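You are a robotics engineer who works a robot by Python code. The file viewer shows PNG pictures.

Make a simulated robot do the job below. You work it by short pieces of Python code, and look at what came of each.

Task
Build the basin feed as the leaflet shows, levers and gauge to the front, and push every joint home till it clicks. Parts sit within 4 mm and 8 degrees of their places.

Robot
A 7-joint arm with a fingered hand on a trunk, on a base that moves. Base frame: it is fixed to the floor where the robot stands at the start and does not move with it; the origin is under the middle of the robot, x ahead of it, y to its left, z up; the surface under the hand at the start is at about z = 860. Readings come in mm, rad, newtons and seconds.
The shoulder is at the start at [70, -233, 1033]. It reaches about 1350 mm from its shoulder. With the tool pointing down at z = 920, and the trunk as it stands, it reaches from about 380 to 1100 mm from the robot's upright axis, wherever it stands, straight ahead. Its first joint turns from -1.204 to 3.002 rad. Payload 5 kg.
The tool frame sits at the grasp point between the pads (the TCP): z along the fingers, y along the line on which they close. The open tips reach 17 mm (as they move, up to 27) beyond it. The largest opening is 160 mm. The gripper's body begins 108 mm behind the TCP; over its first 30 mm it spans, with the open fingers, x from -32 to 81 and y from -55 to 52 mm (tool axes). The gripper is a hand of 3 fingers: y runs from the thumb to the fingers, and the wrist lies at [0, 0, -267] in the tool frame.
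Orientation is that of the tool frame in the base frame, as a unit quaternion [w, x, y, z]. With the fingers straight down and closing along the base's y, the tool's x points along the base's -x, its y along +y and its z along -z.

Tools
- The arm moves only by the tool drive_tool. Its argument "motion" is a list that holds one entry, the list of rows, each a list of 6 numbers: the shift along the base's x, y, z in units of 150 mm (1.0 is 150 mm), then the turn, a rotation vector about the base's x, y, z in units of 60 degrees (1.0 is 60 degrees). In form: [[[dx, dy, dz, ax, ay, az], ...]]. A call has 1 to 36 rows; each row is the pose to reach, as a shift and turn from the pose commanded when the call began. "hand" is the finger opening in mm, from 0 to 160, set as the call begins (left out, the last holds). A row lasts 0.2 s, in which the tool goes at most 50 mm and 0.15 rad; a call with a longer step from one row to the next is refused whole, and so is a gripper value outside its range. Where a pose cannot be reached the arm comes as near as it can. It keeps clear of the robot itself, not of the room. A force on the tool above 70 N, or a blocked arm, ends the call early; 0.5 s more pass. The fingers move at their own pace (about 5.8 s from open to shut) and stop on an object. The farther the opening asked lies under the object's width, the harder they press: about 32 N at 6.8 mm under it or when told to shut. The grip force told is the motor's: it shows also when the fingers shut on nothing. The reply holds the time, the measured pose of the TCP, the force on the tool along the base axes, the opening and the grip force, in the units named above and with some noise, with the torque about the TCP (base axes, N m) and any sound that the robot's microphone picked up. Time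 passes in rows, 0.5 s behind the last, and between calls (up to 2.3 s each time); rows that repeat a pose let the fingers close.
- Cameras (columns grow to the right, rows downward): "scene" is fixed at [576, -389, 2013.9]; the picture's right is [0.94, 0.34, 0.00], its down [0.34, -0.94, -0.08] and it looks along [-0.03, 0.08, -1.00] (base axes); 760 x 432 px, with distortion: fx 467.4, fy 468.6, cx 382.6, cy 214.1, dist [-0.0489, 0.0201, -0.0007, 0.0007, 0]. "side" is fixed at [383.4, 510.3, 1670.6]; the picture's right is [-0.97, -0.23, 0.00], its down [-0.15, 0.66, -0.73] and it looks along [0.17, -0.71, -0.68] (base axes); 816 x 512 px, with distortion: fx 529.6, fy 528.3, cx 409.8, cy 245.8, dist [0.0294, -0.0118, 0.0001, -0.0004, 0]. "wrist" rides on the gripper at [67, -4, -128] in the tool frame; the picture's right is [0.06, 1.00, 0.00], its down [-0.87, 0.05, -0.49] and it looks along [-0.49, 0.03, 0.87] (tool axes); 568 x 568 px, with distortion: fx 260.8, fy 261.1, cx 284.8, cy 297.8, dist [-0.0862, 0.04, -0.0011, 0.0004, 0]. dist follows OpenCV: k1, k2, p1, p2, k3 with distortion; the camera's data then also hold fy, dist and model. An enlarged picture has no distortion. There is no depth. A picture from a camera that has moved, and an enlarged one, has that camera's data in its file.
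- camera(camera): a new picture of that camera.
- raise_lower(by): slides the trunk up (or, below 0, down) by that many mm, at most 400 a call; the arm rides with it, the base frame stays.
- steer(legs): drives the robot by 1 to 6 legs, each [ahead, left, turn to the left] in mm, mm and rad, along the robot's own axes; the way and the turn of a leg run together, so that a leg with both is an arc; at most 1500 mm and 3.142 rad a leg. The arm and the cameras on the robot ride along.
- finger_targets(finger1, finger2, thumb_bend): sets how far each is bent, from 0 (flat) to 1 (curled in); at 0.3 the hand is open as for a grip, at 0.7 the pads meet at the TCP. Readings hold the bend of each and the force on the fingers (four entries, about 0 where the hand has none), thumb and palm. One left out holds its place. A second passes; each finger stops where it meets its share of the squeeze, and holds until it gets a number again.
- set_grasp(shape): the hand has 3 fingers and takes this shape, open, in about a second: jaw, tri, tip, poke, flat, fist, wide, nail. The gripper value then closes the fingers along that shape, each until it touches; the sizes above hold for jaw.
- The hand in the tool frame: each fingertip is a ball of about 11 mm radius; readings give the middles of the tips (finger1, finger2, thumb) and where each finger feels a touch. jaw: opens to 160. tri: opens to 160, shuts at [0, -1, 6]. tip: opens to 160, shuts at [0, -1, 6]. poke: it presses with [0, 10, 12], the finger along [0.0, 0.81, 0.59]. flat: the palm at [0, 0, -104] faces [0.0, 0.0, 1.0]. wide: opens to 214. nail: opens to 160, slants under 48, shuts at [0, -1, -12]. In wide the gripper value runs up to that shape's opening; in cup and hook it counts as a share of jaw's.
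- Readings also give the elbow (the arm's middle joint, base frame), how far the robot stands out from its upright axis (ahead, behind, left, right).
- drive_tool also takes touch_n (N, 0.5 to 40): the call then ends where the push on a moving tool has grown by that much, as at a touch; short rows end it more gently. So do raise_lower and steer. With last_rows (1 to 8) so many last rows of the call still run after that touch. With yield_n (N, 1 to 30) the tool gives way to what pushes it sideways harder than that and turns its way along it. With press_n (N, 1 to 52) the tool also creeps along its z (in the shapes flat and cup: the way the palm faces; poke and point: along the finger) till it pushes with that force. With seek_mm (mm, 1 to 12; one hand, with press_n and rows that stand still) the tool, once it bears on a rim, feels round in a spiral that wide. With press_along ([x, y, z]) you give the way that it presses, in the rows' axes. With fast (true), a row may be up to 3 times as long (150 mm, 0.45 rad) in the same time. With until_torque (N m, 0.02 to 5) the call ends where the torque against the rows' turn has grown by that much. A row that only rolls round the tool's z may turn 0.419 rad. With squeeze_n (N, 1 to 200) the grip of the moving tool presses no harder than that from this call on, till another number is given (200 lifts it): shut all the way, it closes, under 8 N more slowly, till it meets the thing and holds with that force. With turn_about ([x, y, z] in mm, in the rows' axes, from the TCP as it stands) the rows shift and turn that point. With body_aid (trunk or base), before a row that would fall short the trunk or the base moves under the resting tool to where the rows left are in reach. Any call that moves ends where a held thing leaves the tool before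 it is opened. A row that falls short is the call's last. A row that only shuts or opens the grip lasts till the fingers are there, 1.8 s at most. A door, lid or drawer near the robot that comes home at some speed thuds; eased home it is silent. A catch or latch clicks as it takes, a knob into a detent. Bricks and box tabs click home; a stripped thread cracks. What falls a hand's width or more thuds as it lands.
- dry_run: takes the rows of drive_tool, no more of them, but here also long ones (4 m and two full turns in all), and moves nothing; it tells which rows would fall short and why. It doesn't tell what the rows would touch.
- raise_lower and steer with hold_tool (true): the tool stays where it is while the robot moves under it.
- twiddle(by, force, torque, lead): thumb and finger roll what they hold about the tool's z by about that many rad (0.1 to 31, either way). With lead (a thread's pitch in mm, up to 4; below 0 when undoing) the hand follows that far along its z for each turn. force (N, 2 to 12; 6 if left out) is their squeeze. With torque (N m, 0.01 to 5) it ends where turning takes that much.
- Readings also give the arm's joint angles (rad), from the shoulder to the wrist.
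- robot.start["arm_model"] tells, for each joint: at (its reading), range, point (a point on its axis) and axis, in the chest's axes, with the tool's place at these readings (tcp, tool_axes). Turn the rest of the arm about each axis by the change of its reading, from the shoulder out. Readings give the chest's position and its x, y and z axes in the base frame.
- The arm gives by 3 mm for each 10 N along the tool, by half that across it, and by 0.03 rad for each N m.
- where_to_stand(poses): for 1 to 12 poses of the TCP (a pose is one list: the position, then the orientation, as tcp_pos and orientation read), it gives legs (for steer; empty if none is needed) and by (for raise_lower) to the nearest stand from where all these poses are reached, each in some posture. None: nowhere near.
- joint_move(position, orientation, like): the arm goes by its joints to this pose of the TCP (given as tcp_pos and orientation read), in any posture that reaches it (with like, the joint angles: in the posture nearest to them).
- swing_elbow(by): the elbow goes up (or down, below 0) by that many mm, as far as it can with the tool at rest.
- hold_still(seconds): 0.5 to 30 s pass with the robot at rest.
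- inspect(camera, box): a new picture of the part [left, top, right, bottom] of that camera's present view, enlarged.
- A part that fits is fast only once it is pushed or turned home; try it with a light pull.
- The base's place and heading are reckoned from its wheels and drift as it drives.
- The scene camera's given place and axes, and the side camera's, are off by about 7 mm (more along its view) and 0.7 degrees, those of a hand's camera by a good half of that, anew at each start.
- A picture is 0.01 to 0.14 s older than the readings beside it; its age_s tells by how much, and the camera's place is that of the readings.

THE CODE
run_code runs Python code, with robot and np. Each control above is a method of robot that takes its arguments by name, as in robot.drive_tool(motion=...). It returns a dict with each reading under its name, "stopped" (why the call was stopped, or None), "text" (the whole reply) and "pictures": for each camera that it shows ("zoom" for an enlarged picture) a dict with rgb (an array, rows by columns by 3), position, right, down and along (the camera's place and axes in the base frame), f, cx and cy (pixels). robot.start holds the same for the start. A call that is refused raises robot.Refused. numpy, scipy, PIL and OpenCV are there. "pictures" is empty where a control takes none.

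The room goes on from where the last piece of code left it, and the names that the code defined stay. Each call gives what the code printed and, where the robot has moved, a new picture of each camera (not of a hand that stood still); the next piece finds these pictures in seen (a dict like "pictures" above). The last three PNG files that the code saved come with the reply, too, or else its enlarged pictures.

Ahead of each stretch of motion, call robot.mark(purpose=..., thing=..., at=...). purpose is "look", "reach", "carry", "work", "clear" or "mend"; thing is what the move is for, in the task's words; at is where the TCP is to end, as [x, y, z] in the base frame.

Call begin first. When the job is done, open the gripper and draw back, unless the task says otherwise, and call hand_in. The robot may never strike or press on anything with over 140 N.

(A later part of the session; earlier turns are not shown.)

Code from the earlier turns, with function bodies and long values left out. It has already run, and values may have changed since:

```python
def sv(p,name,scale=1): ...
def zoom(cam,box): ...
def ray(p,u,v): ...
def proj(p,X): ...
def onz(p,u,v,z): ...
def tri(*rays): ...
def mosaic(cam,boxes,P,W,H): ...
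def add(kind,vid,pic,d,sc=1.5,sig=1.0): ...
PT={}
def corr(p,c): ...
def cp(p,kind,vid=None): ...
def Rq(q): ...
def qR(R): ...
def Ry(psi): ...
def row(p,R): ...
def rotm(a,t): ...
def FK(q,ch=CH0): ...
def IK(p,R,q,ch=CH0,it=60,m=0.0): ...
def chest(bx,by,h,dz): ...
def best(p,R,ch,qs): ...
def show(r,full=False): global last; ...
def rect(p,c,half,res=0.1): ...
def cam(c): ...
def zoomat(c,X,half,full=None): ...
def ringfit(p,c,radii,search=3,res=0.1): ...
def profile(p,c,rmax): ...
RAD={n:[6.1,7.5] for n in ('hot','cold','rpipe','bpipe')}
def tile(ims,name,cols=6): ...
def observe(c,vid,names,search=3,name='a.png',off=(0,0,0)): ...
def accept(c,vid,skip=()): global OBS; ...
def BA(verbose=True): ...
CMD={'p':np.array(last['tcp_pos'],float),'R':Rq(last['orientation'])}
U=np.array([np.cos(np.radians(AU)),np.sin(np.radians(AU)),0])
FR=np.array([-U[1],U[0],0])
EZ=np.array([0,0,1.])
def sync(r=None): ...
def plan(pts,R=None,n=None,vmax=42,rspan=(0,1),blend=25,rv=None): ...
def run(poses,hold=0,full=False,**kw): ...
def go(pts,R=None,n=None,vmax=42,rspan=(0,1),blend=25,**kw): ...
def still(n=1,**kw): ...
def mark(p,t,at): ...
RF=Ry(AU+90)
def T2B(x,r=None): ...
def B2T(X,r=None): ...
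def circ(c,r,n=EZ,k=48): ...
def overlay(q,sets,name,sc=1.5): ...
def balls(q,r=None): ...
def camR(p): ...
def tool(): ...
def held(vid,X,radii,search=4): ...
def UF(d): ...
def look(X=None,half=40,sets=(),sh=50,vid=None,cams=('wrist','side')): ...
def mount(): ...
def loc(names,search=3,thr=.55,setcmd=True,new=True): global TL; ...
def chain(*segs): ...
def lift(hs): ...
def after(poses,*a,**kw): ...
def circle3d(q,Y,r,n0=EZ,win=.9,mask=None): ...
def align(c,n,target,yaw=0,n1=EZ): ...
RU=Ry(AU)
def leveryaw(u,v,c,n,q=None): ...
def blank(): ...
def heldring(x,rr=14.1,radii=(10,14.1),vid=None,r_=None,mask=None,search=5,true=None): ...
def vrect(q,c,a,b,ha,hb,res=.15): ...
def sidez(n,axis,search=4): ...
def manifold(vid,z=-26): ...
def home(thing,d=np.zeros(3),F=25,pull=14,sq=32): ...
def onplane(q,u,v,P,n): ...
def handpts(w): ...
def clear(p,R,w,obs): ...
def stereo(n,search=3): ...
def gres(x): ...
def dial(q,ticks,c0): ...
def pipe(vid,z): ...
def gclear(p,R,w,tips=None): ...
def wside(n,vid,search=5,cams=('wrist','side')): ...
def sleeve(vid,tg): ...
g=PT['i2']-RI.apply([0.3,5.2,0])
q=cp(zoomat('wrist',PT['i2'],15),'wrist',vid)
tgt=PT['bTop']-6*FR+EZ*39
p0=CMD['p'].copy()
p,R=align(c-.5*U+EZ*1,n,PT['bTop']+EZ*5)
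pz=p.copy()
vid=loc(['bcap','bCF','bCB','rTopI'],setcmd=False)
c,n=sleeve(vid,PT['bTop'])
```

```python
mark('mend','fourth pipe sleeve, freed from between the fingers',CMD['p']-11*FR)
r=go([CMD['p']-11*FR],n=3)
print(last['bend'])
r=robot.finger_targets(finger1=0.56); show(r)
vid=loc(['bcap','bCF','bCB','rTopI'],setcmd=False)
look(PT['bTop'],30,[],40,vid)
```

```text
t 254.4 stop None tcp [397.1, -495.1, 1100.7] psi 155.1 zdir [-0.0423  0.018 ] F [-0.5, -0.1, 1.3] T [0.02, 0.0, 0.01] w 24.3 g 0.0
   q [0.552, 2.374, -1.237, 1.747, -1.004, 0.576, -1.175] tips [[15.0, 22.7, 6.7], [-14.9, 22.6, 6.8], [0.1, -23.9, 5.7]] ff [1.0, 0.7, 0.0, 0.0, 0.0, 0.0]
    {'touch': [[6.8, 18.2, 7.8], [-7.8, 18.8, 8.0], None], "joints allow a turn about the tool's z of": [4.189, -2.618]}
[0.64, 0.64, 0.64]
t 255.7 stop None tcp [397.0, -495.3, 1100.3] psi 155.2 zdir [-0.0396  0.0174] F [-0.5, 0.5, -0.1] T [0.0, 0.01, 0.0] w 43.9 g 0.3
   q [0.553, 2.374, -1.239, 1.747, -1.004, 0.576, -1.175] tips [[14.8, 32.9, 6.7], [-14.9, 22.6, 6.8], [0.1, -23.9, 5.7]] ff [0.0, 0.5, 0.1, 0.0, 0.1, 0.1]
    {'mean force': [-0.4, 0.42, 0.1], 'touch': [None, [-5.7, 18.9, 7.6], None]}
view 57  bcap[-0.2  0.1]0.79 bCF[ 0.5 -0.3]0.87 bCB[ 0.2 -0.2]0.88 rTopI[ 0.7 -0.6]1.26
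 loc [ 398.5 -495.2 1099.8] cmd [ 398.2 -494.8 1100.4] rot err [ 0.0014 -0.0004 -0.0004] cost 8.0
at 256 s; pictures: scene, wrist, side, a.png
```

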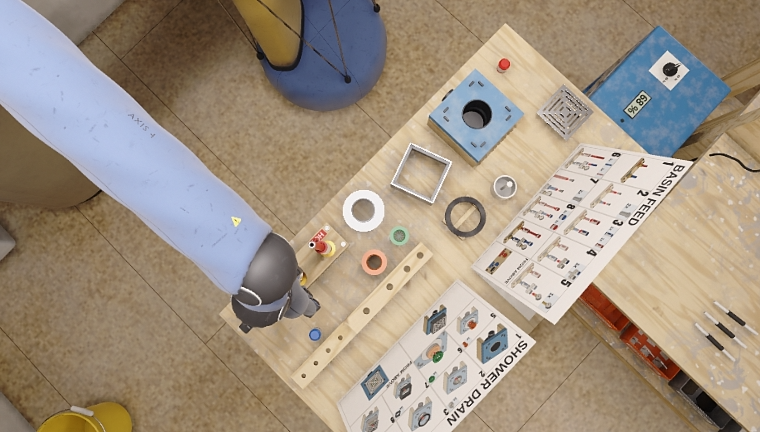

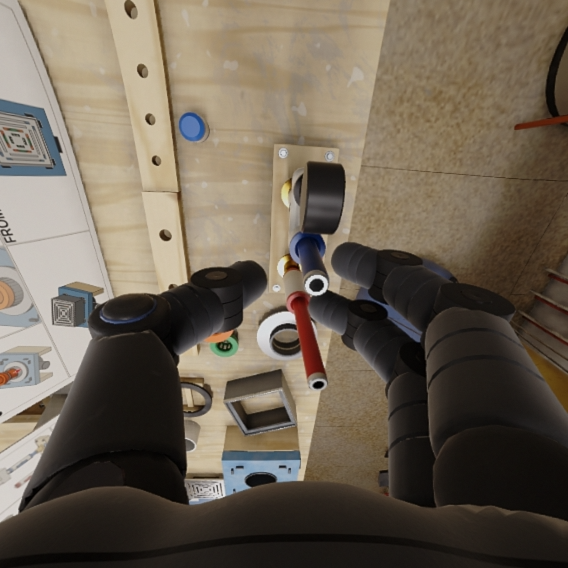

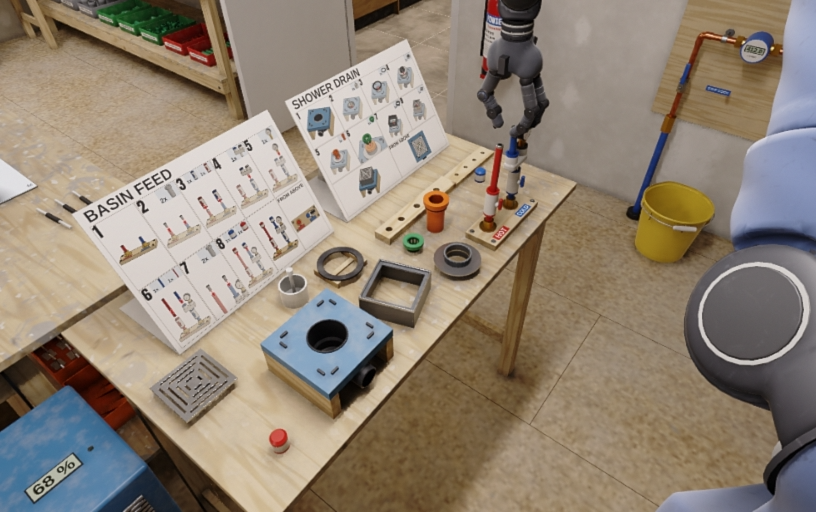

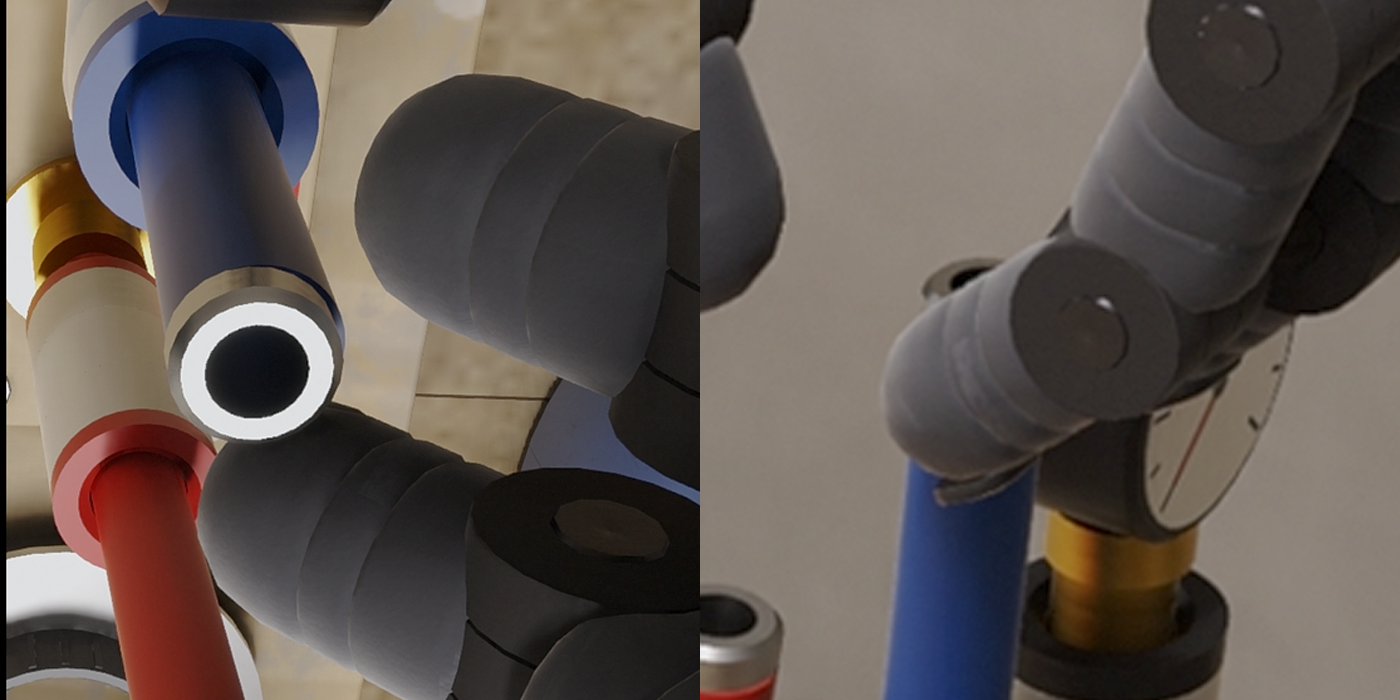

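```python
mark('clear','fourth pipe sleeve',CMD['p']+EZ*35)
p1=CMD['p']+5*U+6*FR
r=go([p1,p1+EZ*35],n=6,blend=3,hand=44)
g=PT['bcap']-RU.apply([0,3.2,0])-EZ*7
mark('reach','blue cap',g)
r=go([CMD['p']-FR*85-U*55,g+EZ*110,g+EZ*38],RU,blend=60,rspan=(.05,.95),hold=1)
vid=loc(['bcap','bCB','bCF'])
PT['bTopI']=PT['bTop']+EZ*5-3*FR; RAD['bTopI']=[4.25,6.2]; XB=stereo('bTopI',7)
q=cp(zoomat('side',PT['bTopI'],30),'side'); print(ringfit(q,PT['bTopI'],RAD['bTopI'],8)[:2])
blank()
```

```text
t 257.2 stop None tcp [395.7, -487.4, 1133.6] psi 155.2 zdir [-0.0396  0.0174] F [0.0, -0.1, 0.4] T [-0.04, -0.01, 0.0] w 43.5 g 0.0
   q [0.538, 2.419, -1.201, 1.759, -1.026, 0.614, -1.18] tips [[14.8, 32.5, 6.1], [-14.9, 33.4, 6.5], [0.9, -33.9, 5.0]] ff [0.0, 0.0, 0.0, 0.1, 0.0, 0.0]
    {"joints allow a turn about the tool's z of": [4.189, -2.618]}
t 260.9 stop None tcp [454.3, -622.0, 921.3] psi 65.5 zdir [ 0.0039 -0.0008] F [0.2, -0.3, -0.1] T [0.0, -0.04, -0.02] w 43.4 g 0.1
   q [0.841, 2.025, -1.475, 1.332, -1.061, 0.414, 0.168] tips [[14.8, 32.5, 6.1], [-14.9, 33.4, 6.5], [0.9, -33.9, 5.0]] ff [0.1, 0.1, 0.0, 0.0, 0.1, 0.0]
    {"joints allow a turn about the tool's z of": [2.967, -4.538]}
view 58  bcap[-1.1  0.6]0.51 bCB[-0.6  0.2]0.84
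 loc [ 454.  -621.3  921.3] cmd [ 452.9 -621.3  923. ] rot err [-0.0025 -0.0023  0.0005] cost 0.4
bTopI [ 383.9 -489.6 1097.5] [ 0.02 -5.72  0.4 ] [0.0, 0.0] [1.09, 0.75]
(array([ 383.90115889, -490.10099526, 1097.11326331]), np.float32(0.74632525))
at 261 s; pictures: scene, wrist, side, a.png
```

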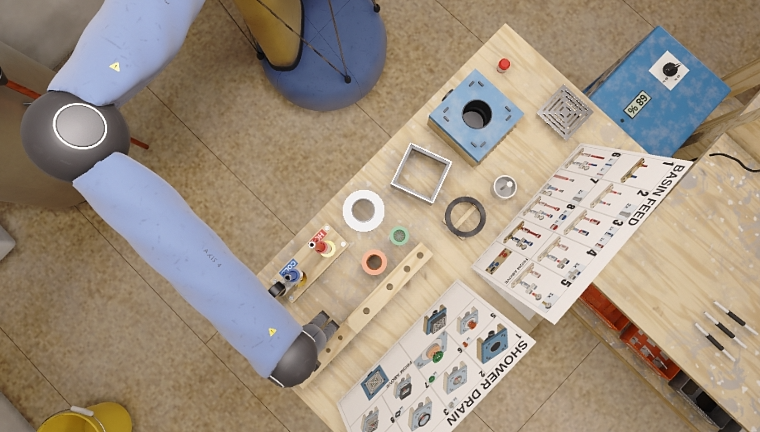

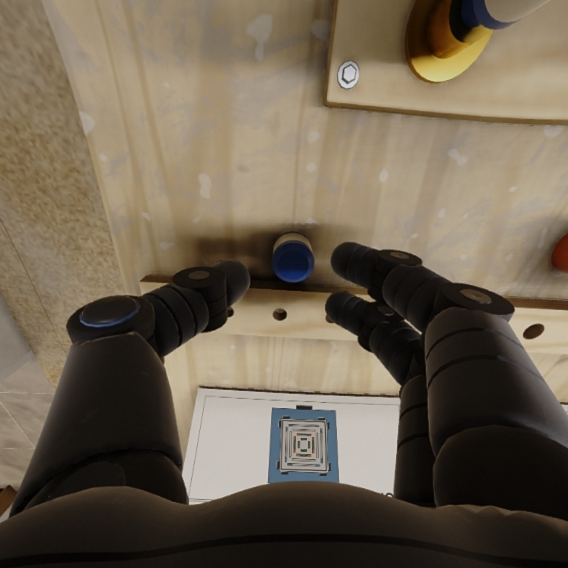

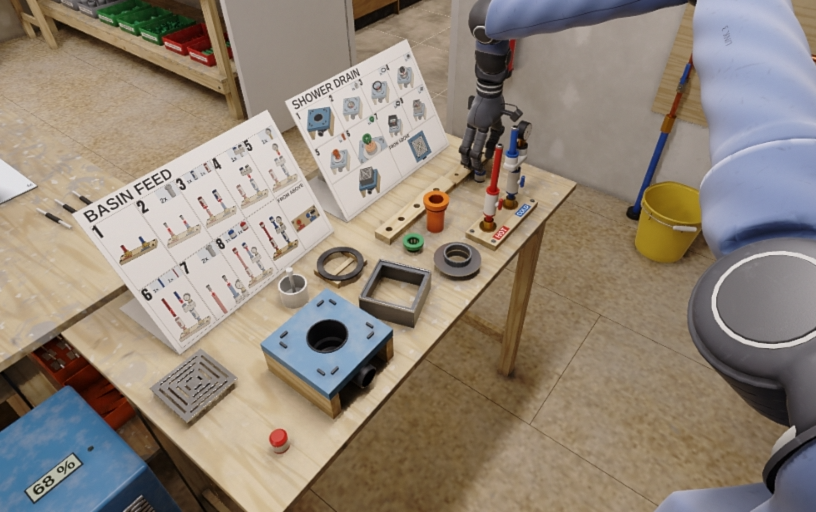

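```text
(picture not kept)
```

```python
PT['bTopI']=XB
r=go([g+EZ*18,g],RU,n=6,blend=8)
r=still(5,hand=0,squeeze_n=24)
assert 14<last['width']<25 and min(last['finger forces'][:2])>6
CMD['p']=(np.array(last['tcp_pos'])+g)/2; zc=PT['bcap'][2]-CMD['p'][2]
tgt=PT['bTopI']-3.5*FR+EZ*37
mark('carry','blue cap to the blue pipe',tgt-EZ*34)
p0=CMD['p'].copy()
r=go([p0+EZ*270,tgt+EZ*28,tgt],RF,blend=65,vmax=40,rspan=(.08,.95),hold=1)
vid=loc(['bCF','bCB','rTopI','orange'])
def cap(vid,tg):
    c,n=heldring([0,4,-zc],10,(10,),vid,TL); print('top',UF(c-tg),'mouth',UF(c-n*32-tg)); return c,n
c,n=cap(vid,PT['bTopI'])
look(c-EZ*22,28,[circ(c,10,n,k=24),circ(c-n*4,14.1,n),circ(c-n*32,13.6,n),circ(PT['bTopI'],4.25,k=24)],35,vid)
```

```text
t 263.0 stop None tcp [452.1, -621.7, 886.1] psi 65.6 zdir [-0.0035  0.0028] F [-0.7, 0.1, -0.3] T [0.01, 0.0, 0.0] w 43.4 g 0.1
   q [0.874, 1.995, -1.543, 1.318, -1.018, 0.403, 0.175] tips [[14.8, 32.5, 6.1], [-14.9, 33.4, 6.5], [0.9, -33.9, 5.0]] ff [0.1, 0.0, 0.0, 0.1, 0.0, 0.0]
    {"joints allow a turn about the tool's z of": [2.967, -4.538]}
t 265.4 stop None tcp [452.0, -621.9, 886.1] psi 65.6 zdir [-0.0035  0.0028] F [-0.1, -0.3, 0.3] T [0.0, 0.01, 0.0] w 17.1 g 17.0
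   q [0.874, 1.995, -1.543, 1.318, -1.018, 0.403, 0.175] tips [[15.7, 17.9, 6.0], [-14.4, 16.6, 6.2], [-0.1, -20.3, 4.5]] ff [9.5, 7.8, 0.1, 0.0, 15.5, 0.1]
    {'mean force': [0.08, -0.09, -0.11], 'touch': [[9.6, 13.3, 3.6], [-8.7, 12.6, 5.0], [-0.2, -11.3, 4.9]], "joints allow a turn about the tool's z of": [2.967, -4.538]}
t 269.3 stop None tcp [385.9, -492.5, 1137.0] psi 155.3 zdir [-0.0055  0.0012] F [-0.2, -0.1, -0.3] T [-0.03, 0.0, 0.01] w 16.6 g 17.0
   q [0.567, 2.445, -1.232, 1.78, -0.986, 0.593, -1.182] tips [[15.7, 17.9, 6.0], [-14.4, 16.6, 6.2], [-0.1, -20.3, 4.5]] ff [9.8, 8.2, 0.1, 0.0, 15.0, 0.0]
    {'touch': [[9.7, 12.1, 4.0], [-9.9, 12.0, 3.8], [-0.7, -10.5, 3.8]], "joints allow a turn about the tool's z of": [4.189, -2.094]}
view 59  bCF[-0.1 -1. ]0.89 bCB[ 0.7 -1.1]0.88 rTopI[ 1.1 -0.3]1.44 orange[ 0.1 -2.7]0.11
 loc [ 385.3 -491.4 1136.7] cmd [ 387.1 -491.  1134.5] rot err [0.0005 0.0058 0.0001] cost 9.1
ring [ 382.4 -491.6 1143.2] in tool [ 1.4  2.6 -6.5] tilt U,F deg [-0.6 -0.6] r 10.05 e 0.013 s 1.07
top [-2.46  0.5  45.71] mouth [-2.14  0.86 13.71]
at 269 s; pictures: scene, wrist, side, a.png
```

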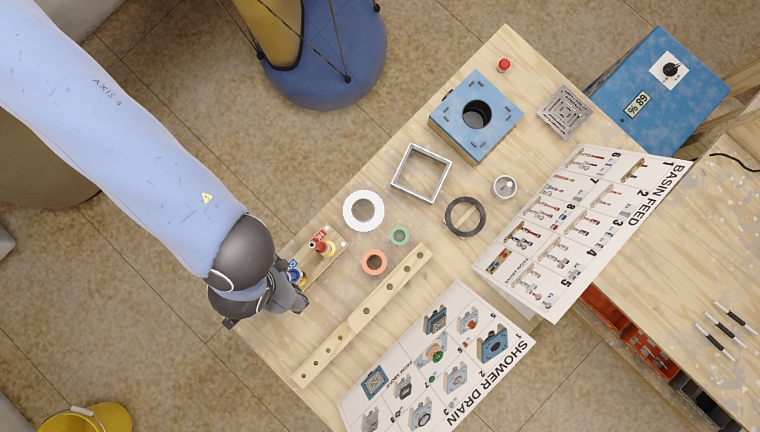

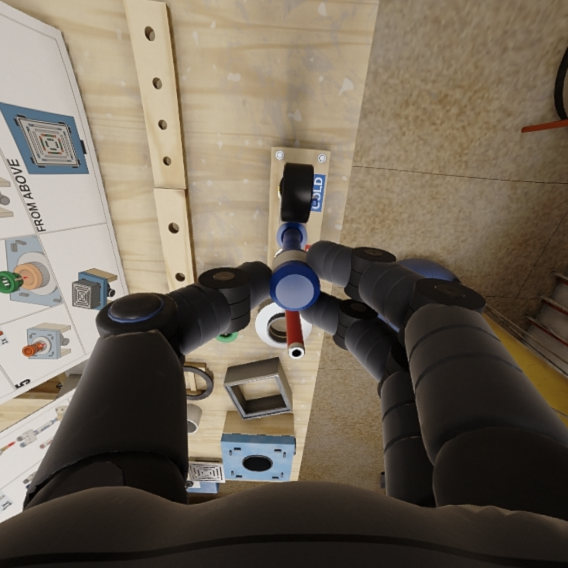

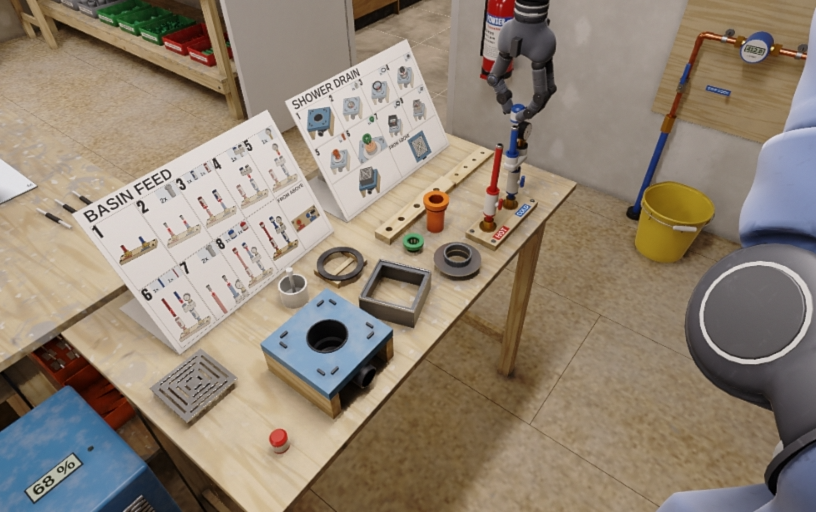

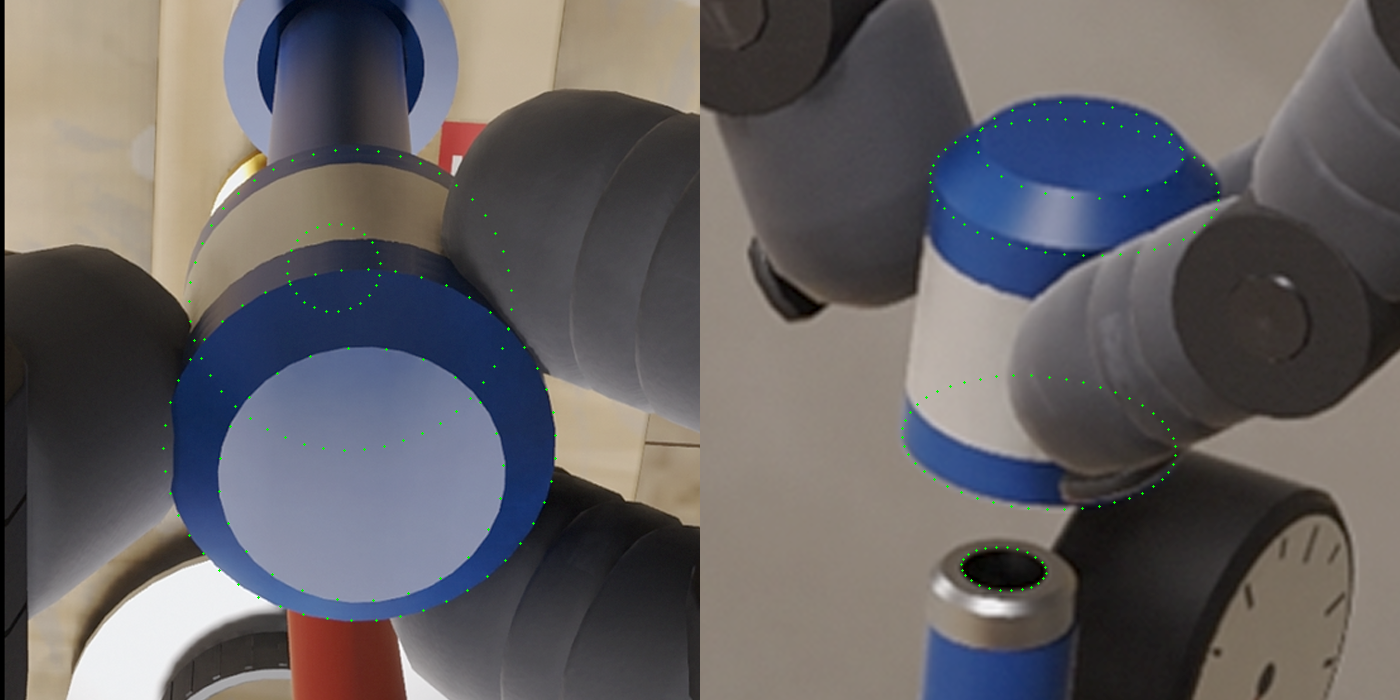

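```python
def capon(name,tg,nom,lm):
    global pz,vid,c,n
    p,R=align(c-.3*U,EZ,tg+EZ*32); pz=p.copy()
    r=run(after(plan([p+EZ*5],R,n=3),[p-EZ*13],R,n=5),touch_n=5,hold=1)
    print('depth',pz[2]-last['tcp_pos'][2])
    vid=loc(lm,setcmd=False); c,n=cap(vid,tg)
    if (c-n*32-tg)[2]>-8: return
    mark('work',name+', pushed home',pz-EZ*22)
    d=nom-c; d[2]=0
    r=go([CMD['p']+.9*d-EZ*2],n=4,hold=6,press_n=16,press_along=[0,0,-1])
    if 'heard' in r:
        k=.46*(last['ft_force'][2]+4); r=go([CMD['p']+EZ*k],n=4,hold=1)
    vid=loc(lm,setcmd=False); c,n=cap(vid,nom)
NB=np.array([378.7,-487.1,1097.5])
capon('blue cap',PT['bTopI'],NB,['bCF','bCB','rTopI'])
look(c-EZ*45,28,[circ(NB+EZ*10,10,k=24),circ(NB-EZ*22,13.6),circ(NB-EZ*63.5,14.1)],70,vid,cams=('side',))
```

```text
t 271.3 stop None tcp [387.3, -488.1, 1110.5] psi 155.3 zdir [-0.0066  0.0029] F [-0.6, -0.3, 1.5] T [-0.02, 0.03, 0.03] w 17.0 g 16.9
   q [0.595, 2.417, -1.253, 1.796, -0.981, 0.55, -1.166] tips [[16.3, 18.0, 5.7], [-14.4, 16.6, 6.2], [-0.1, -20.3, 4.5]] ff [10.2, 8.0, 0.0, 0.0, 15.8, 0.0]
    {'touch': [[9.8, 11.9, 4.8], [-9.2, 12.2, 3.5], [-1.1, -11.0, 3.4]], "joints allow a turn about the tool's z of": [4.189, -2.443]}
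depth 12.541552578036544
view 60  bCF[-0.2 -0.2]0.89 bCB[-0.1 -0.1]0.89 rTopI[-0.1  0.1]1.43
 loc [ 387.1 -488.2 1110.8] cmd [ 386.9 -489.1 1110. ] rot err [ 0.0013  0.0027 -0.002 ] cost 0.4
ring [ 384.2 -488.  1117.3] in tool [ 1.   2.7 -6.5] tilt U,F deg [ 0.4 -1. ] r 10.08 e 0.012 s 1.09
top [ 1.56  0.35 19.75] mouth [  1.32   0.9  -12.24]
t 273.4 stop None tcp [383.4, -488.5, 1097.9] psi 155.3 zdir [-0.0066  0.0029] F [0.2, 1.3, 14.5] T [0.03, 0.05, -0.02] w 17.5 g 23.6
   q [0.606, 2.409, -1.276, 1.803, -0.969, 0.534, -1.162] tips [[16.3, 18.0, 5.7], [-14.4, 16.6, 6.2], [-0.1, -19.4, 4.5]] ff [14.8, 12.3, 0.0, 0.1, 23.8, 0.0]
    {'mean force': [0.62, 1.31, 11.1], 'touch': [[11.3, 11.7, 4.3], [-8.9, 12.1, 5.0], [-1.3, -10.2, 2.9]], "joints allow a turn about the tool's z of": [4.189, -2.094], 'heard': 'snap'}
t 274.9 stop None tcp [381.0, -487.6, 1100.0] psi 155.5 zdir [-0.0066  0.0029] F [0.6, -0.8, -2.4] T [0.01, -0.03, -0.01] w 16.6 g 24.4
   q [0.606, 2.416, -1.274, 1.805, -0.969, 0.536, -1.166] tips [[14.9, 17.4, 6.1], [-14.4, 16.6, 6.2], [-0.1, -19.4, 4.5]] ff [12.7, 10.3, 0.1, 0.0, 18.8, 0.0]
    {'touch': [[9.8, 12.9, 3.8], [-8.8, 12.1, 4.6], [-1.8, -10.5, 2.9]], "joints allow a turn about the tool's z of": [4.189, -2.269]}
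view 61  bCF[ 0.5 -0.7]0.90 bCB[ 0.8 -0.6]0.90 rTopI[ 1.1 -0.3]1.36
 loc [ 382.1 -488.6 1100.1] cmd [ 382.  -488.3 1116.6] rot err [ 0.003   0.0017 -0.0001] cost 3.7
ring [ 378.7 -488.3 1106.6] in tool [ 1.2  3.3 -6.5] tilt U,F deg [-0.4 -0. ] r 10.08 e 0.009 s 1.03
top [-1.1  -0.47  9.09] mouth [ -0.9   -0.45 -22.91]
at 275 s; pictures: scene, wrist, side, a.png
```

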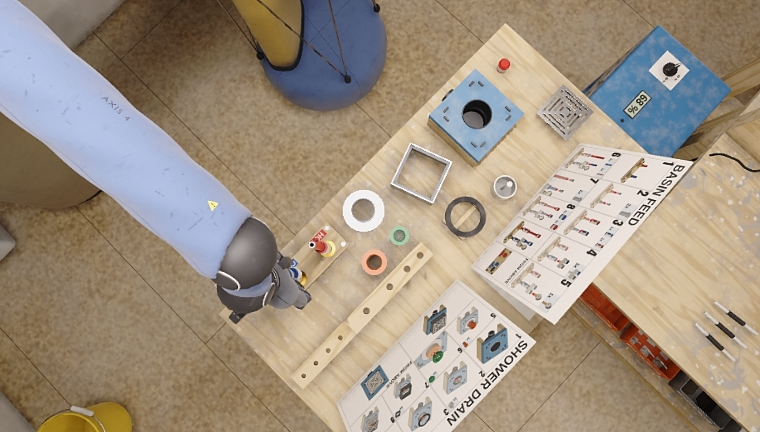

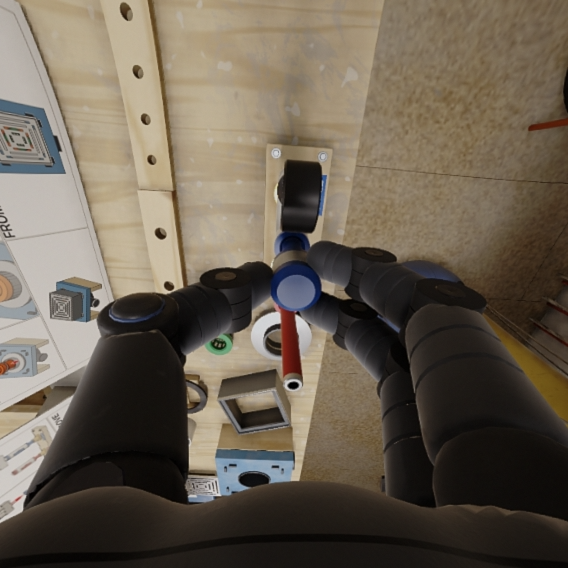

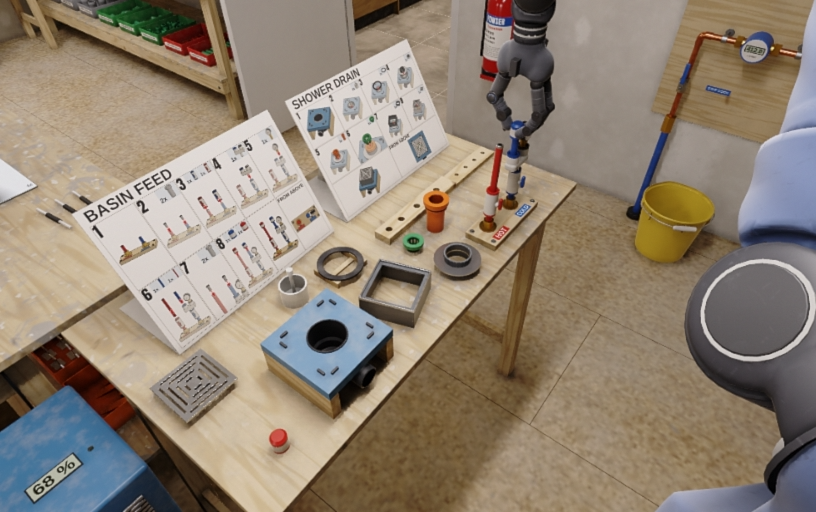

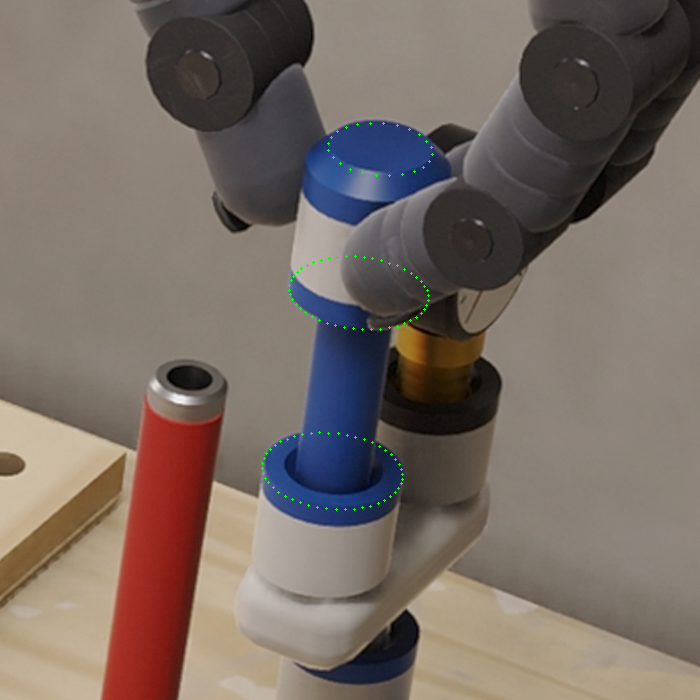

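```python
CMD['p']=TL['tcp_pos']+EZ*1
r=go([CMD['p']+EZ*1.3+.6*U],n=2,hold=2)
assert 'heard' not in r and r['mean force'][2]<-3
mark('clear','blue cap',CMD['p']+EZ*45)
r=go([CMD['p']-EZ*2],n=3,hand=45,hold=1)
assert max(last['finger forces'])<1.0
RR=Ry(125); g=PT['rcap']-RR.apply([0,3.2,0])-EZ*7
print([(psi,UF(Ry(psi).apply([0,1,0]))) for psi in (125,155)],UF(PT['rcap']-np.array([749,38,940])))
RR=RF; g=PT['rcap']-RR.apply([0,3.2,0])-EZ*7
r=go([CMD['p']+EZ*45],n=4)
mark('reach','red cap',g)
r=go([CMD['p']+U*130-FR*25+EZ*10,g+EZ*150,g+EZ*38],RR,blend=70,hold=1)
vid=loc(['rcap'],5,thr=.45)
PT['bCapT']=NB+EZ*10; RAD['bCapT']=[10.]; stereo('bCapT',6); PT['rTopI']=stereo('rTopI')
blank()
```

```text
t 275.8 stop None tcp [382.7, -490.0, 1099.4] psi 155.5 zdir [-0.0066  0.0029] F [-0.8, -0.5, -5.7] T [0.01, 0.04, 0.03] w 16.1 g 24.2
   q [0.604, 2.416, -1.272, 1.805, -0.969, 0.538, -1.164] tips [[14.9, 17.4, 6.1], [-14.4, 16.6, 6.2], [-0.1, -19.4, 4.5]] ff [13.7, 10.9, 0.0, 0.1, 20.0, 0.1]
    {'mean force': [-0.86, -0.23, -6.86], 'touch': [[10.4, 12.8, 3.9], [-8.8, 12.3, 4.7], [-1.7, -10.0, 3.2]], "joints allow a turn about the tool's z of": [4.189, -2.443]}
t 278.5 stop None tcp [383.4, -488.3, 1099.8] psi 155.3 zdir [-0.0066  0.0029] F [0.3, 0.5, 0.5] T [-0.02, -0.01, -0.01] w 44.3 g 0.1
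   q [0.604, 2.414, -1.272, 1.805, -0.969, 0.538, -1.162] tips [[14.9, 33.2, 5.6], [-15.7, 32.9, 6.9], [-0.5, -33.6, 5.3]] ff [0.0, 0.0, 0.0, 0.1, 0.1, 0.1]
    {"joints allow a turn about the tool's z of": [4.189, -2.269]}
[(125, array([0.51, 0.86, 0.  ])), (155, array([0.01, 1.  , 0.  ]))] [ 85.55 122.02 -47.98]
t 279.7 stop None tcp [382.4, -488.0, 1144.1] psi 155.3 zdir [-0.0066  0.0029] F [-0.3, 0.3, 0.1] T [-0.02, -0.01, -0.01] w 44.4 g 0.2
   q [0.571, 2.457, -1.223, 1.789, -0.998, 0.6, -1.183] tips [[14.9, 33.2, 5.6], [-15.7, 32.9, 6.9], [-0.5, -33.6, 5.3]] ff [0.0, 0.0, 0.0, 0.0, 0.0, 0.1]
    {"joints allow a turn about the tool's z of": [4.189, -2.094]}
t 285.0 stop None tcp [677.7, 165.9, 920.0] psi 155.5 zdir [0.0006 0.0028] F [0.1, -0.3, 0.3] T [0.01, 0.01, -0.02] w 44.4 g 0.2
   q [-0.773, 2.304, 0.349, 2.178, -0.843, 0.119, 0.23] tips [[14.9, 33.2, 5.6], [-15.7, 32.9, 6.9], [-0.5, -33.6, 5.3]] ff [0.1, 0.0, 0.0, 0.1, 0.1, 0.0]
    {"joints allow a turn about the tool's z of": [2.793, -3.316]}
view 62  rcap[-0.4 -2.3]0.53
 loc [678.2 167.3 922.3] cmd [676.5 165.2 923. ] rot err [ 0.0013  0.0001 -0.001 ] cost 4.0
bCapT [ 379.2 -487.8 1107.5] [-0.45 -0.71  0.01] [0.0, 0.0] [1.05, 0.43]
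rTopI [ 407.3 -413.2 1097.6] [ 0.12 -0.01  0.07] [0.0, 0.0] [1.44, 0.76]
at 285 s; pictures: scene, wrist, side, a.png
```

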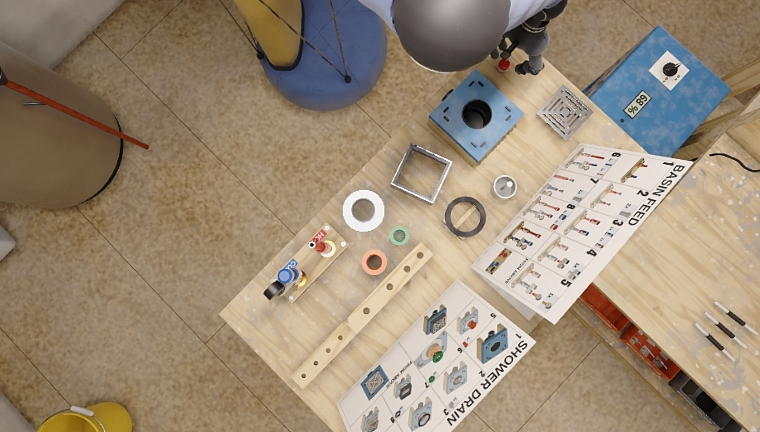

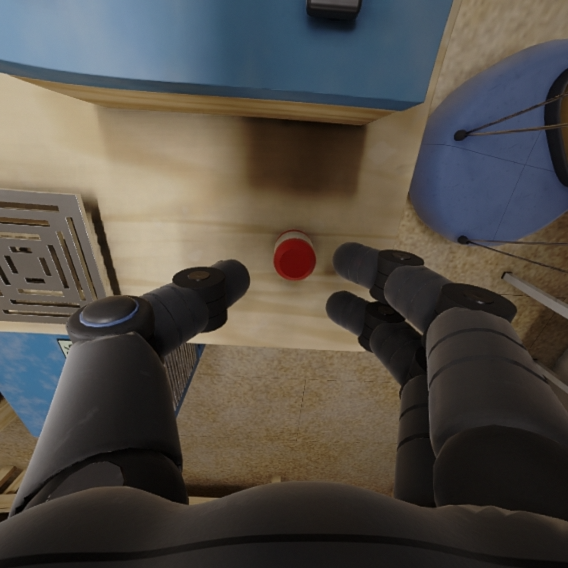

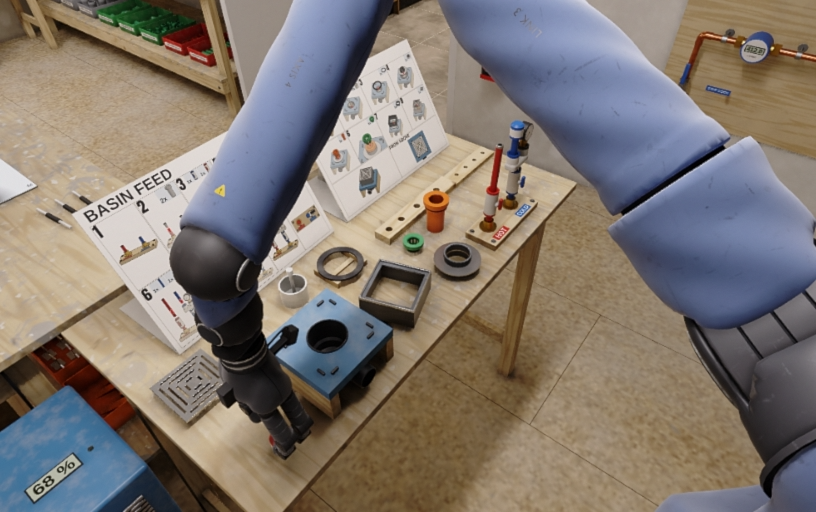

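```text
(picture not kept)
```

```python
CMD['p']=np.array([678.1,167.0,921.3])
r=go([g+EZ*18,g],RR,n=6,blend=8)
r=still(6,hand=0,squeeze_n=24)
assert 14<last['width']<25 and min(last['finger forces'][:2])>5
CMD['p']=(np.array(last['tcp_pos'])+g)/2; zc=PT['rcap'][2]-CMD['p'][2]
tgt=PT['rTopI']-3.2*FR+EZ*37+U
mark('carry','red cap to the red pipe',tgt-EZ*34)
p0=CMD['p'].copy()
r=go([p0+EZ*165,tgt+EZ*30+U*130,tgt+EZ*28,tgt],RF,blend=60,vmax=42,hold=1)
vid=loc(['bCF','bCB','bHB','bHF','bCapT','orange'])
def cap(vid,tg):
    c,n=heldring([0,4,-zc],10,(10,),vid,TL,true=10.02); print('top',UF(c-tg),'mouth',UF(c-n*32-tg)); return c,n
c,n=cap(vid,PT['rTopI'])
look(c-EZ*22,28,[circ(c,10,n,k=24),circ(c-n*4,14.1,n),circ(c-n*32,13.6,n),circ(PT['rTopI'],4.25,k=24)],35,vid)
```

```text
t 286.6 stop None tcp [674.6, 164.1, 885.9] psi 155.5 zdir [0.0006 0.0028] F [-0.2, 1.0, -0.7] T [0.0, 0.0, 0.01] w 44.4 g 0.1
   q [-0.841, 2.309, 0.347, 2.164, -0.806, 0.068, 0.225] tips [[14.9, 33.2, 5.6], [-15.7, 32.9, 6.9], [-0.5, -33.6, 5.3]] ff [0.0, 0.1, 0.1, 0.0, 0.0, 0.0]
    {"joints allow a turn about the tool's z of": [2.793, -3.316]}
t 289.1 stop None tcp [674.7, 164.2, 885.8] psi 155.5 zdir [0.0006 0.0028] F [0.3, 0.1, 0.3] T [0.02, 0.0, 0.0] w 17.2 g 24.1
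   q [-0.841, 2.309, 0.347, 2.164, -0.806, 0.068, 0.225] tips [[15.2, 19.6, 6.2], [-14.4, 15.3, 6.1], [0.5, -19.1, 4.1]] ff [12.4, 9.8, 0.0, 0.0, 21.8, 0.0]
    {'mean force': [0.16, 0.05, 0.09], 'touch': [[11.8, 14.0, 3.8], [-9.6, 11.3, 3.4], [-0.2, -10.1, 4.4]], "joints allow a turn about the tool's z of": [2.793, -3.316]}
t 294.8 stop None tcp [410.0, -413.8, 1134.4] psi 155.5 zdir [0.0006 0.0028] F [-0.1, -0.9, 0.2] T [0.02, 0.03, -0.03] w 17.5 g 23.8
   q [0.691, 2.419, -1.119, 1.929, -1.134, 0.492, -1.063] tips [[14.6, 19.8, 5.7], [-14.4, 15.3, 6.1], [0.5, -19.1, 4.1]] ff [14.0, 9.7, 0.1, 0.0, 22.6, 0.1]
    {'touch': [[11.4, 14.4, 4.4], [-8.7, 11.4, 4.2], [1.0, -10.8, 4.3]], "joints allow a turn about the tool's z of": [4.014, -2.094]}
view 63  bCF[ 1.5 -1. ]0.92 bCB[ 1.1 -0.9]0.58 bHB[ 0.9 -1.3]0.86 bHF[ 0.8 -1.5]0.91 bCapT[ 2.1 -1.7]1.04 orange[ 0.7 -1.3]0.76
 loc [ 410.9 -412.7 1134.9] cmd [ 410.6 -413.6 1134.6] rot err [-0.0033 -0.0031 -0.0008] cost 17.2
ring [ 406.9 -414.1 1141.6] in tool [ 2.9  3.1 -6.7] tilt U,F deg [-1.4 -0.8] r 10.03 e 0.011 s 1.06
top [-0.97 -0.01 43.95] mouth [-0.21  0.41 11.96]
at 295 s; pictures: scene, wrist, side, a.png
```

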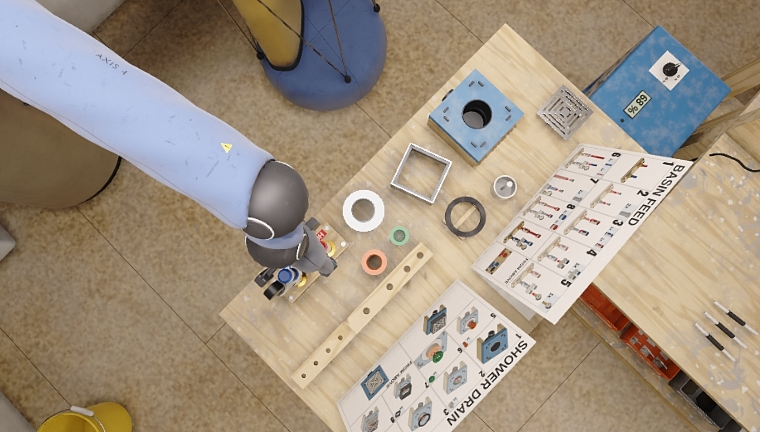

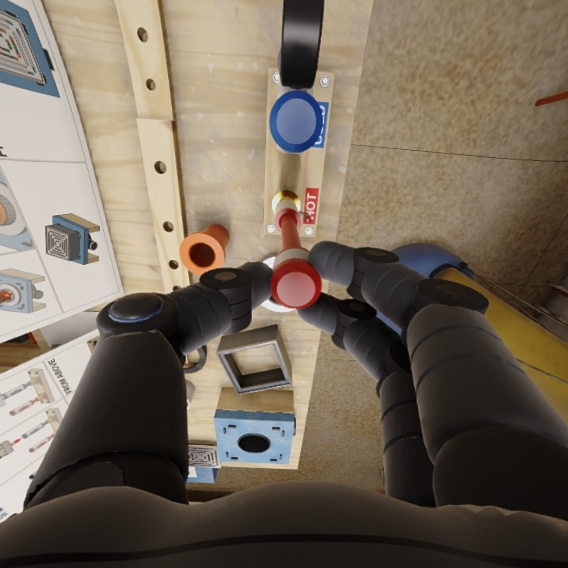

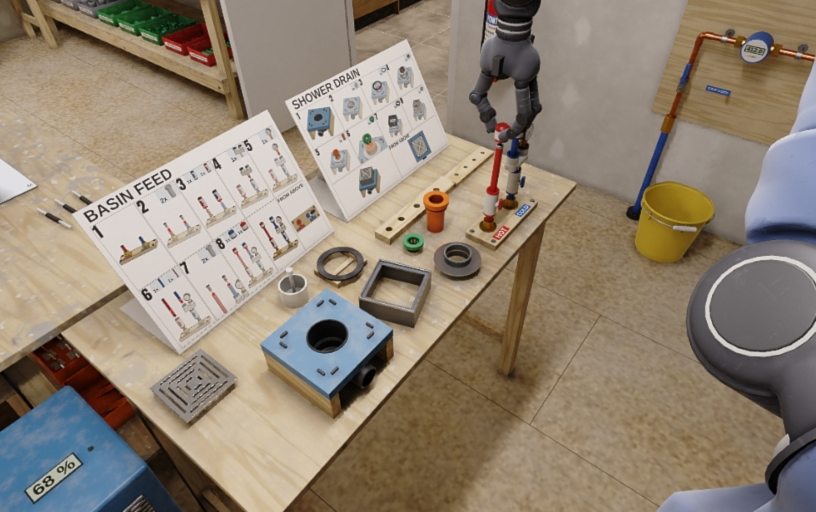

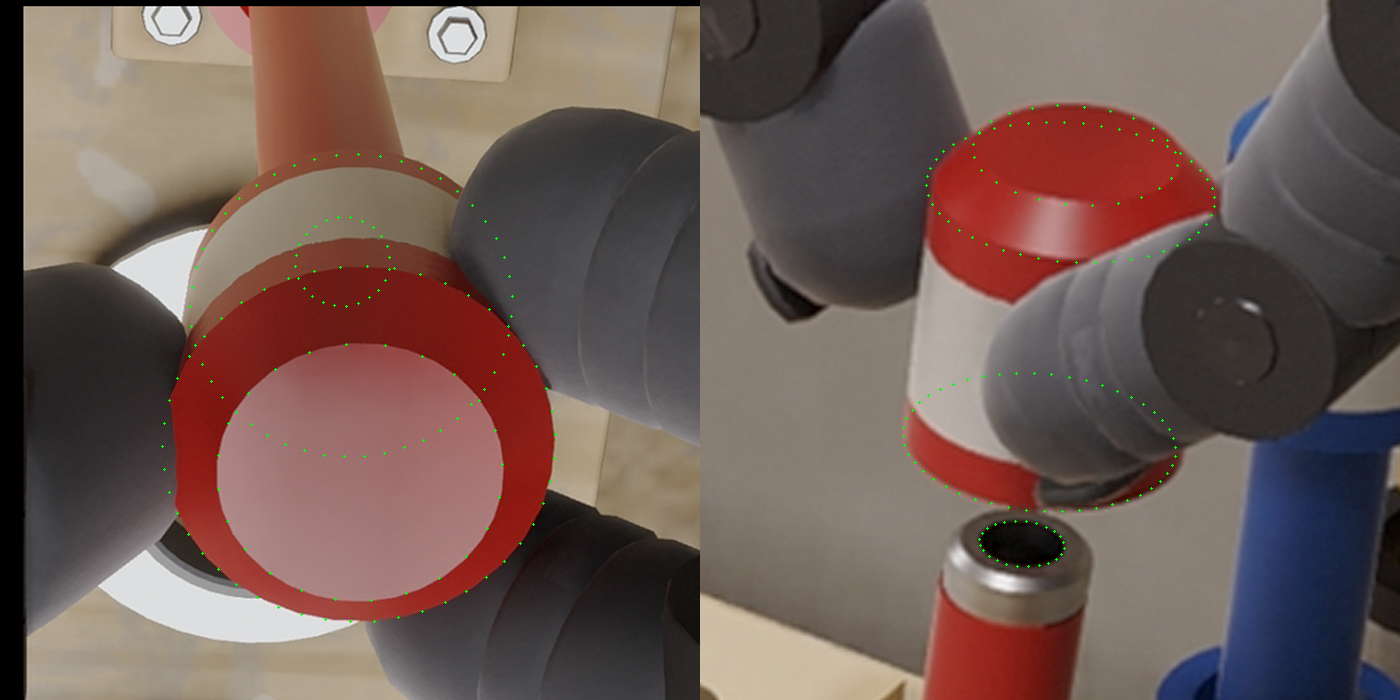

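```python
NR=np.array([411.9,-415.2,1097.6]); tg=PT['rTopI']; lm=['bCF','bHB','bHF','bCapT','orange']
n=(n+EZ*.5); n/=np.linalg.norm(n)
p,R=align(c+.3*FR,n,tg+EZ*32); pz=p.copy()
r=run(after(plan([p+EZ*5],R,n=3),[p-EZ*13],R,n=5),touch_n=5,hold=1)
print('depth',pz[2]-last['tcp_pos'][2])
vid=loc(lm,setcmd=False); c,n=cap(vid,tg)
assert (c-n*32-tg)[2]<-8
mark('work','red cap, pushed home',pz-EZ*22)
d=NR-c; d[2]=0
r=go([CMD['p']+.9*d-EZ*2],n=4,hold=6,press_n=16,press_along=[0,0,-1])
if 'heard' in r:
    k=.48*(last['ft_force'][2]+4.5); r=go([CMD['p']+EZ*k],n=4,hold=2)
vid=loc(lm,setcmd=False); c,n=cap(vid,NR)
look(c-EZ*65,28,[circ(NR+EZ*10,10,k=24),circ(NR-EZ*22,13.6),circ(NR-EZ*113.5,14.1)],90,vid,cams=('side',))
```

```text
t 296.8 stop None tcp [411.9, -414.0, 1109.5] psi 155.4 zdir [ 0.0053 -0.0156] F [-0.1, 1.2, 2.1] T [0.04, 0.02, -0.01] w 17.5 g 23.7
   q [0.707, 2.402, -1.15, 1.951, -1.107, 0.438, -1.04] tips [[14.6, 19.8, 5.7], [-14.4, 15.3, 6.1], [0.5, -19.1, 4.1]] ff [14.2, 9.4, 0.1, 0.0, 22.9, 0.0]
    {'touch': [[10.7, 12.6, 4.5], [-9.1, 12.0, 4.1], [0.0, -11.3, 3.9]], "joints allow a turn about the tool's z of": [4.014, -2.094]}
depth 13.44837609778051
view 64  bCF[ 0.7 -0.3]0.88 bHB[-0.1 -0.3]0.87 bHF[ 0.1 -1. ]0.93 bCapT[ 1.  -1.1]1.06 orange[-0.2 -0.8]0.65
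 loc [ 411.5 -411.4 1111.5] cmd [ 411.6 -412.1 1109.9] rot err [-0.0009 -0.0053 -0.0009] cost 13.8
ring [ 407.5 -412.6 1118.5] in tool [ 2.9  3.1 -7. ] tilt U,F deg [-0.5 -0.2] r 10.06 e 0.013 s 1.08
top [ 0.64  0.05 20.86] mouth [  0.89   0.17 -11.14]
t 299.0 stop None tcp [415.2, -416.3, 1099.6] psi 155.4 zdir [ 0.0057 -0.0201] F [0.3, 0.6, 15.6] T [0.02, 0.07, -0.01] w 17.9 g 23.8
   q [0.709, 2.384, -1.168, 1.943, -1.093, 0.422, -1.037] tips [[15.0, 18.6, 5.1], [-15.3, 15.5, 5.3], [0.5, -19.1, 4.1]] ff [16.3, 10.0, 0.0, 0.1, 24.3, 0.0]
    {'mean force': [-0.13, 0.03, 10.05], 'touch': [[11.0, 12.9, 3.4], [-8.6, 10.7, 4.1], [-0.5, -10.5, 3.5]], "joints allow a turn about the tool's z of": [4.014, -2.094], 'heard': 'snap'}
t 300.3 stop None tcp [417.7, -416.6, 1101.0] psi 155.5 zdir [ 0.0053 -0.0156] F [-0.7, -0.8, -6.5] T [-0.01, -0.02, 0.03] w 17.1 g 23.8
   q [0.705, 2.386, -1.159, 1.946, -1.096, 0.428, -1.033] tips [[15.0, 18.6, 5.1], [-14.9, 15.8, 5.3], [0.5, -19.1, 4.1]] ff [15.2, 10.2, 0.0, 0.0, 20.4, 0.1]
    {'mean force': [-0.62, -0.28, -7.12], 'touch': [[11.3, 14.5, 3.7], [-8.7, 10.8, 4.3], [0.1, -10.5, 3.8]], "joints allow a turn about the tool's z of": [4.014, -2.094]}
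view 65  bCF[1.5 1. ]0.50 bHB[1.5 1.1]0.85 bHF[1.1 1.1]0.97 bCapT[1.7 0. ]1.01 orange[1.4 0.7]0.60
 loc [ 417.4 -413.6 1100.9] cmd [ 415.5 -414.5 1117.6] rot err [ 0.0003 -0.0054 -0.0012] cost 8.5
ring [ 413.5 -414.5 1107.6] in tool [ 2.6  3.1 -6.7] tilt U,F deg [ 0.4 -0.8] r 10.03 e 0.012 s 1.2
top [ 1.28 -1.13 10.01] mouth [  1.05  -0.69 -21.99]
at 300 s; pictures: scene, wrist, side, a.png
```

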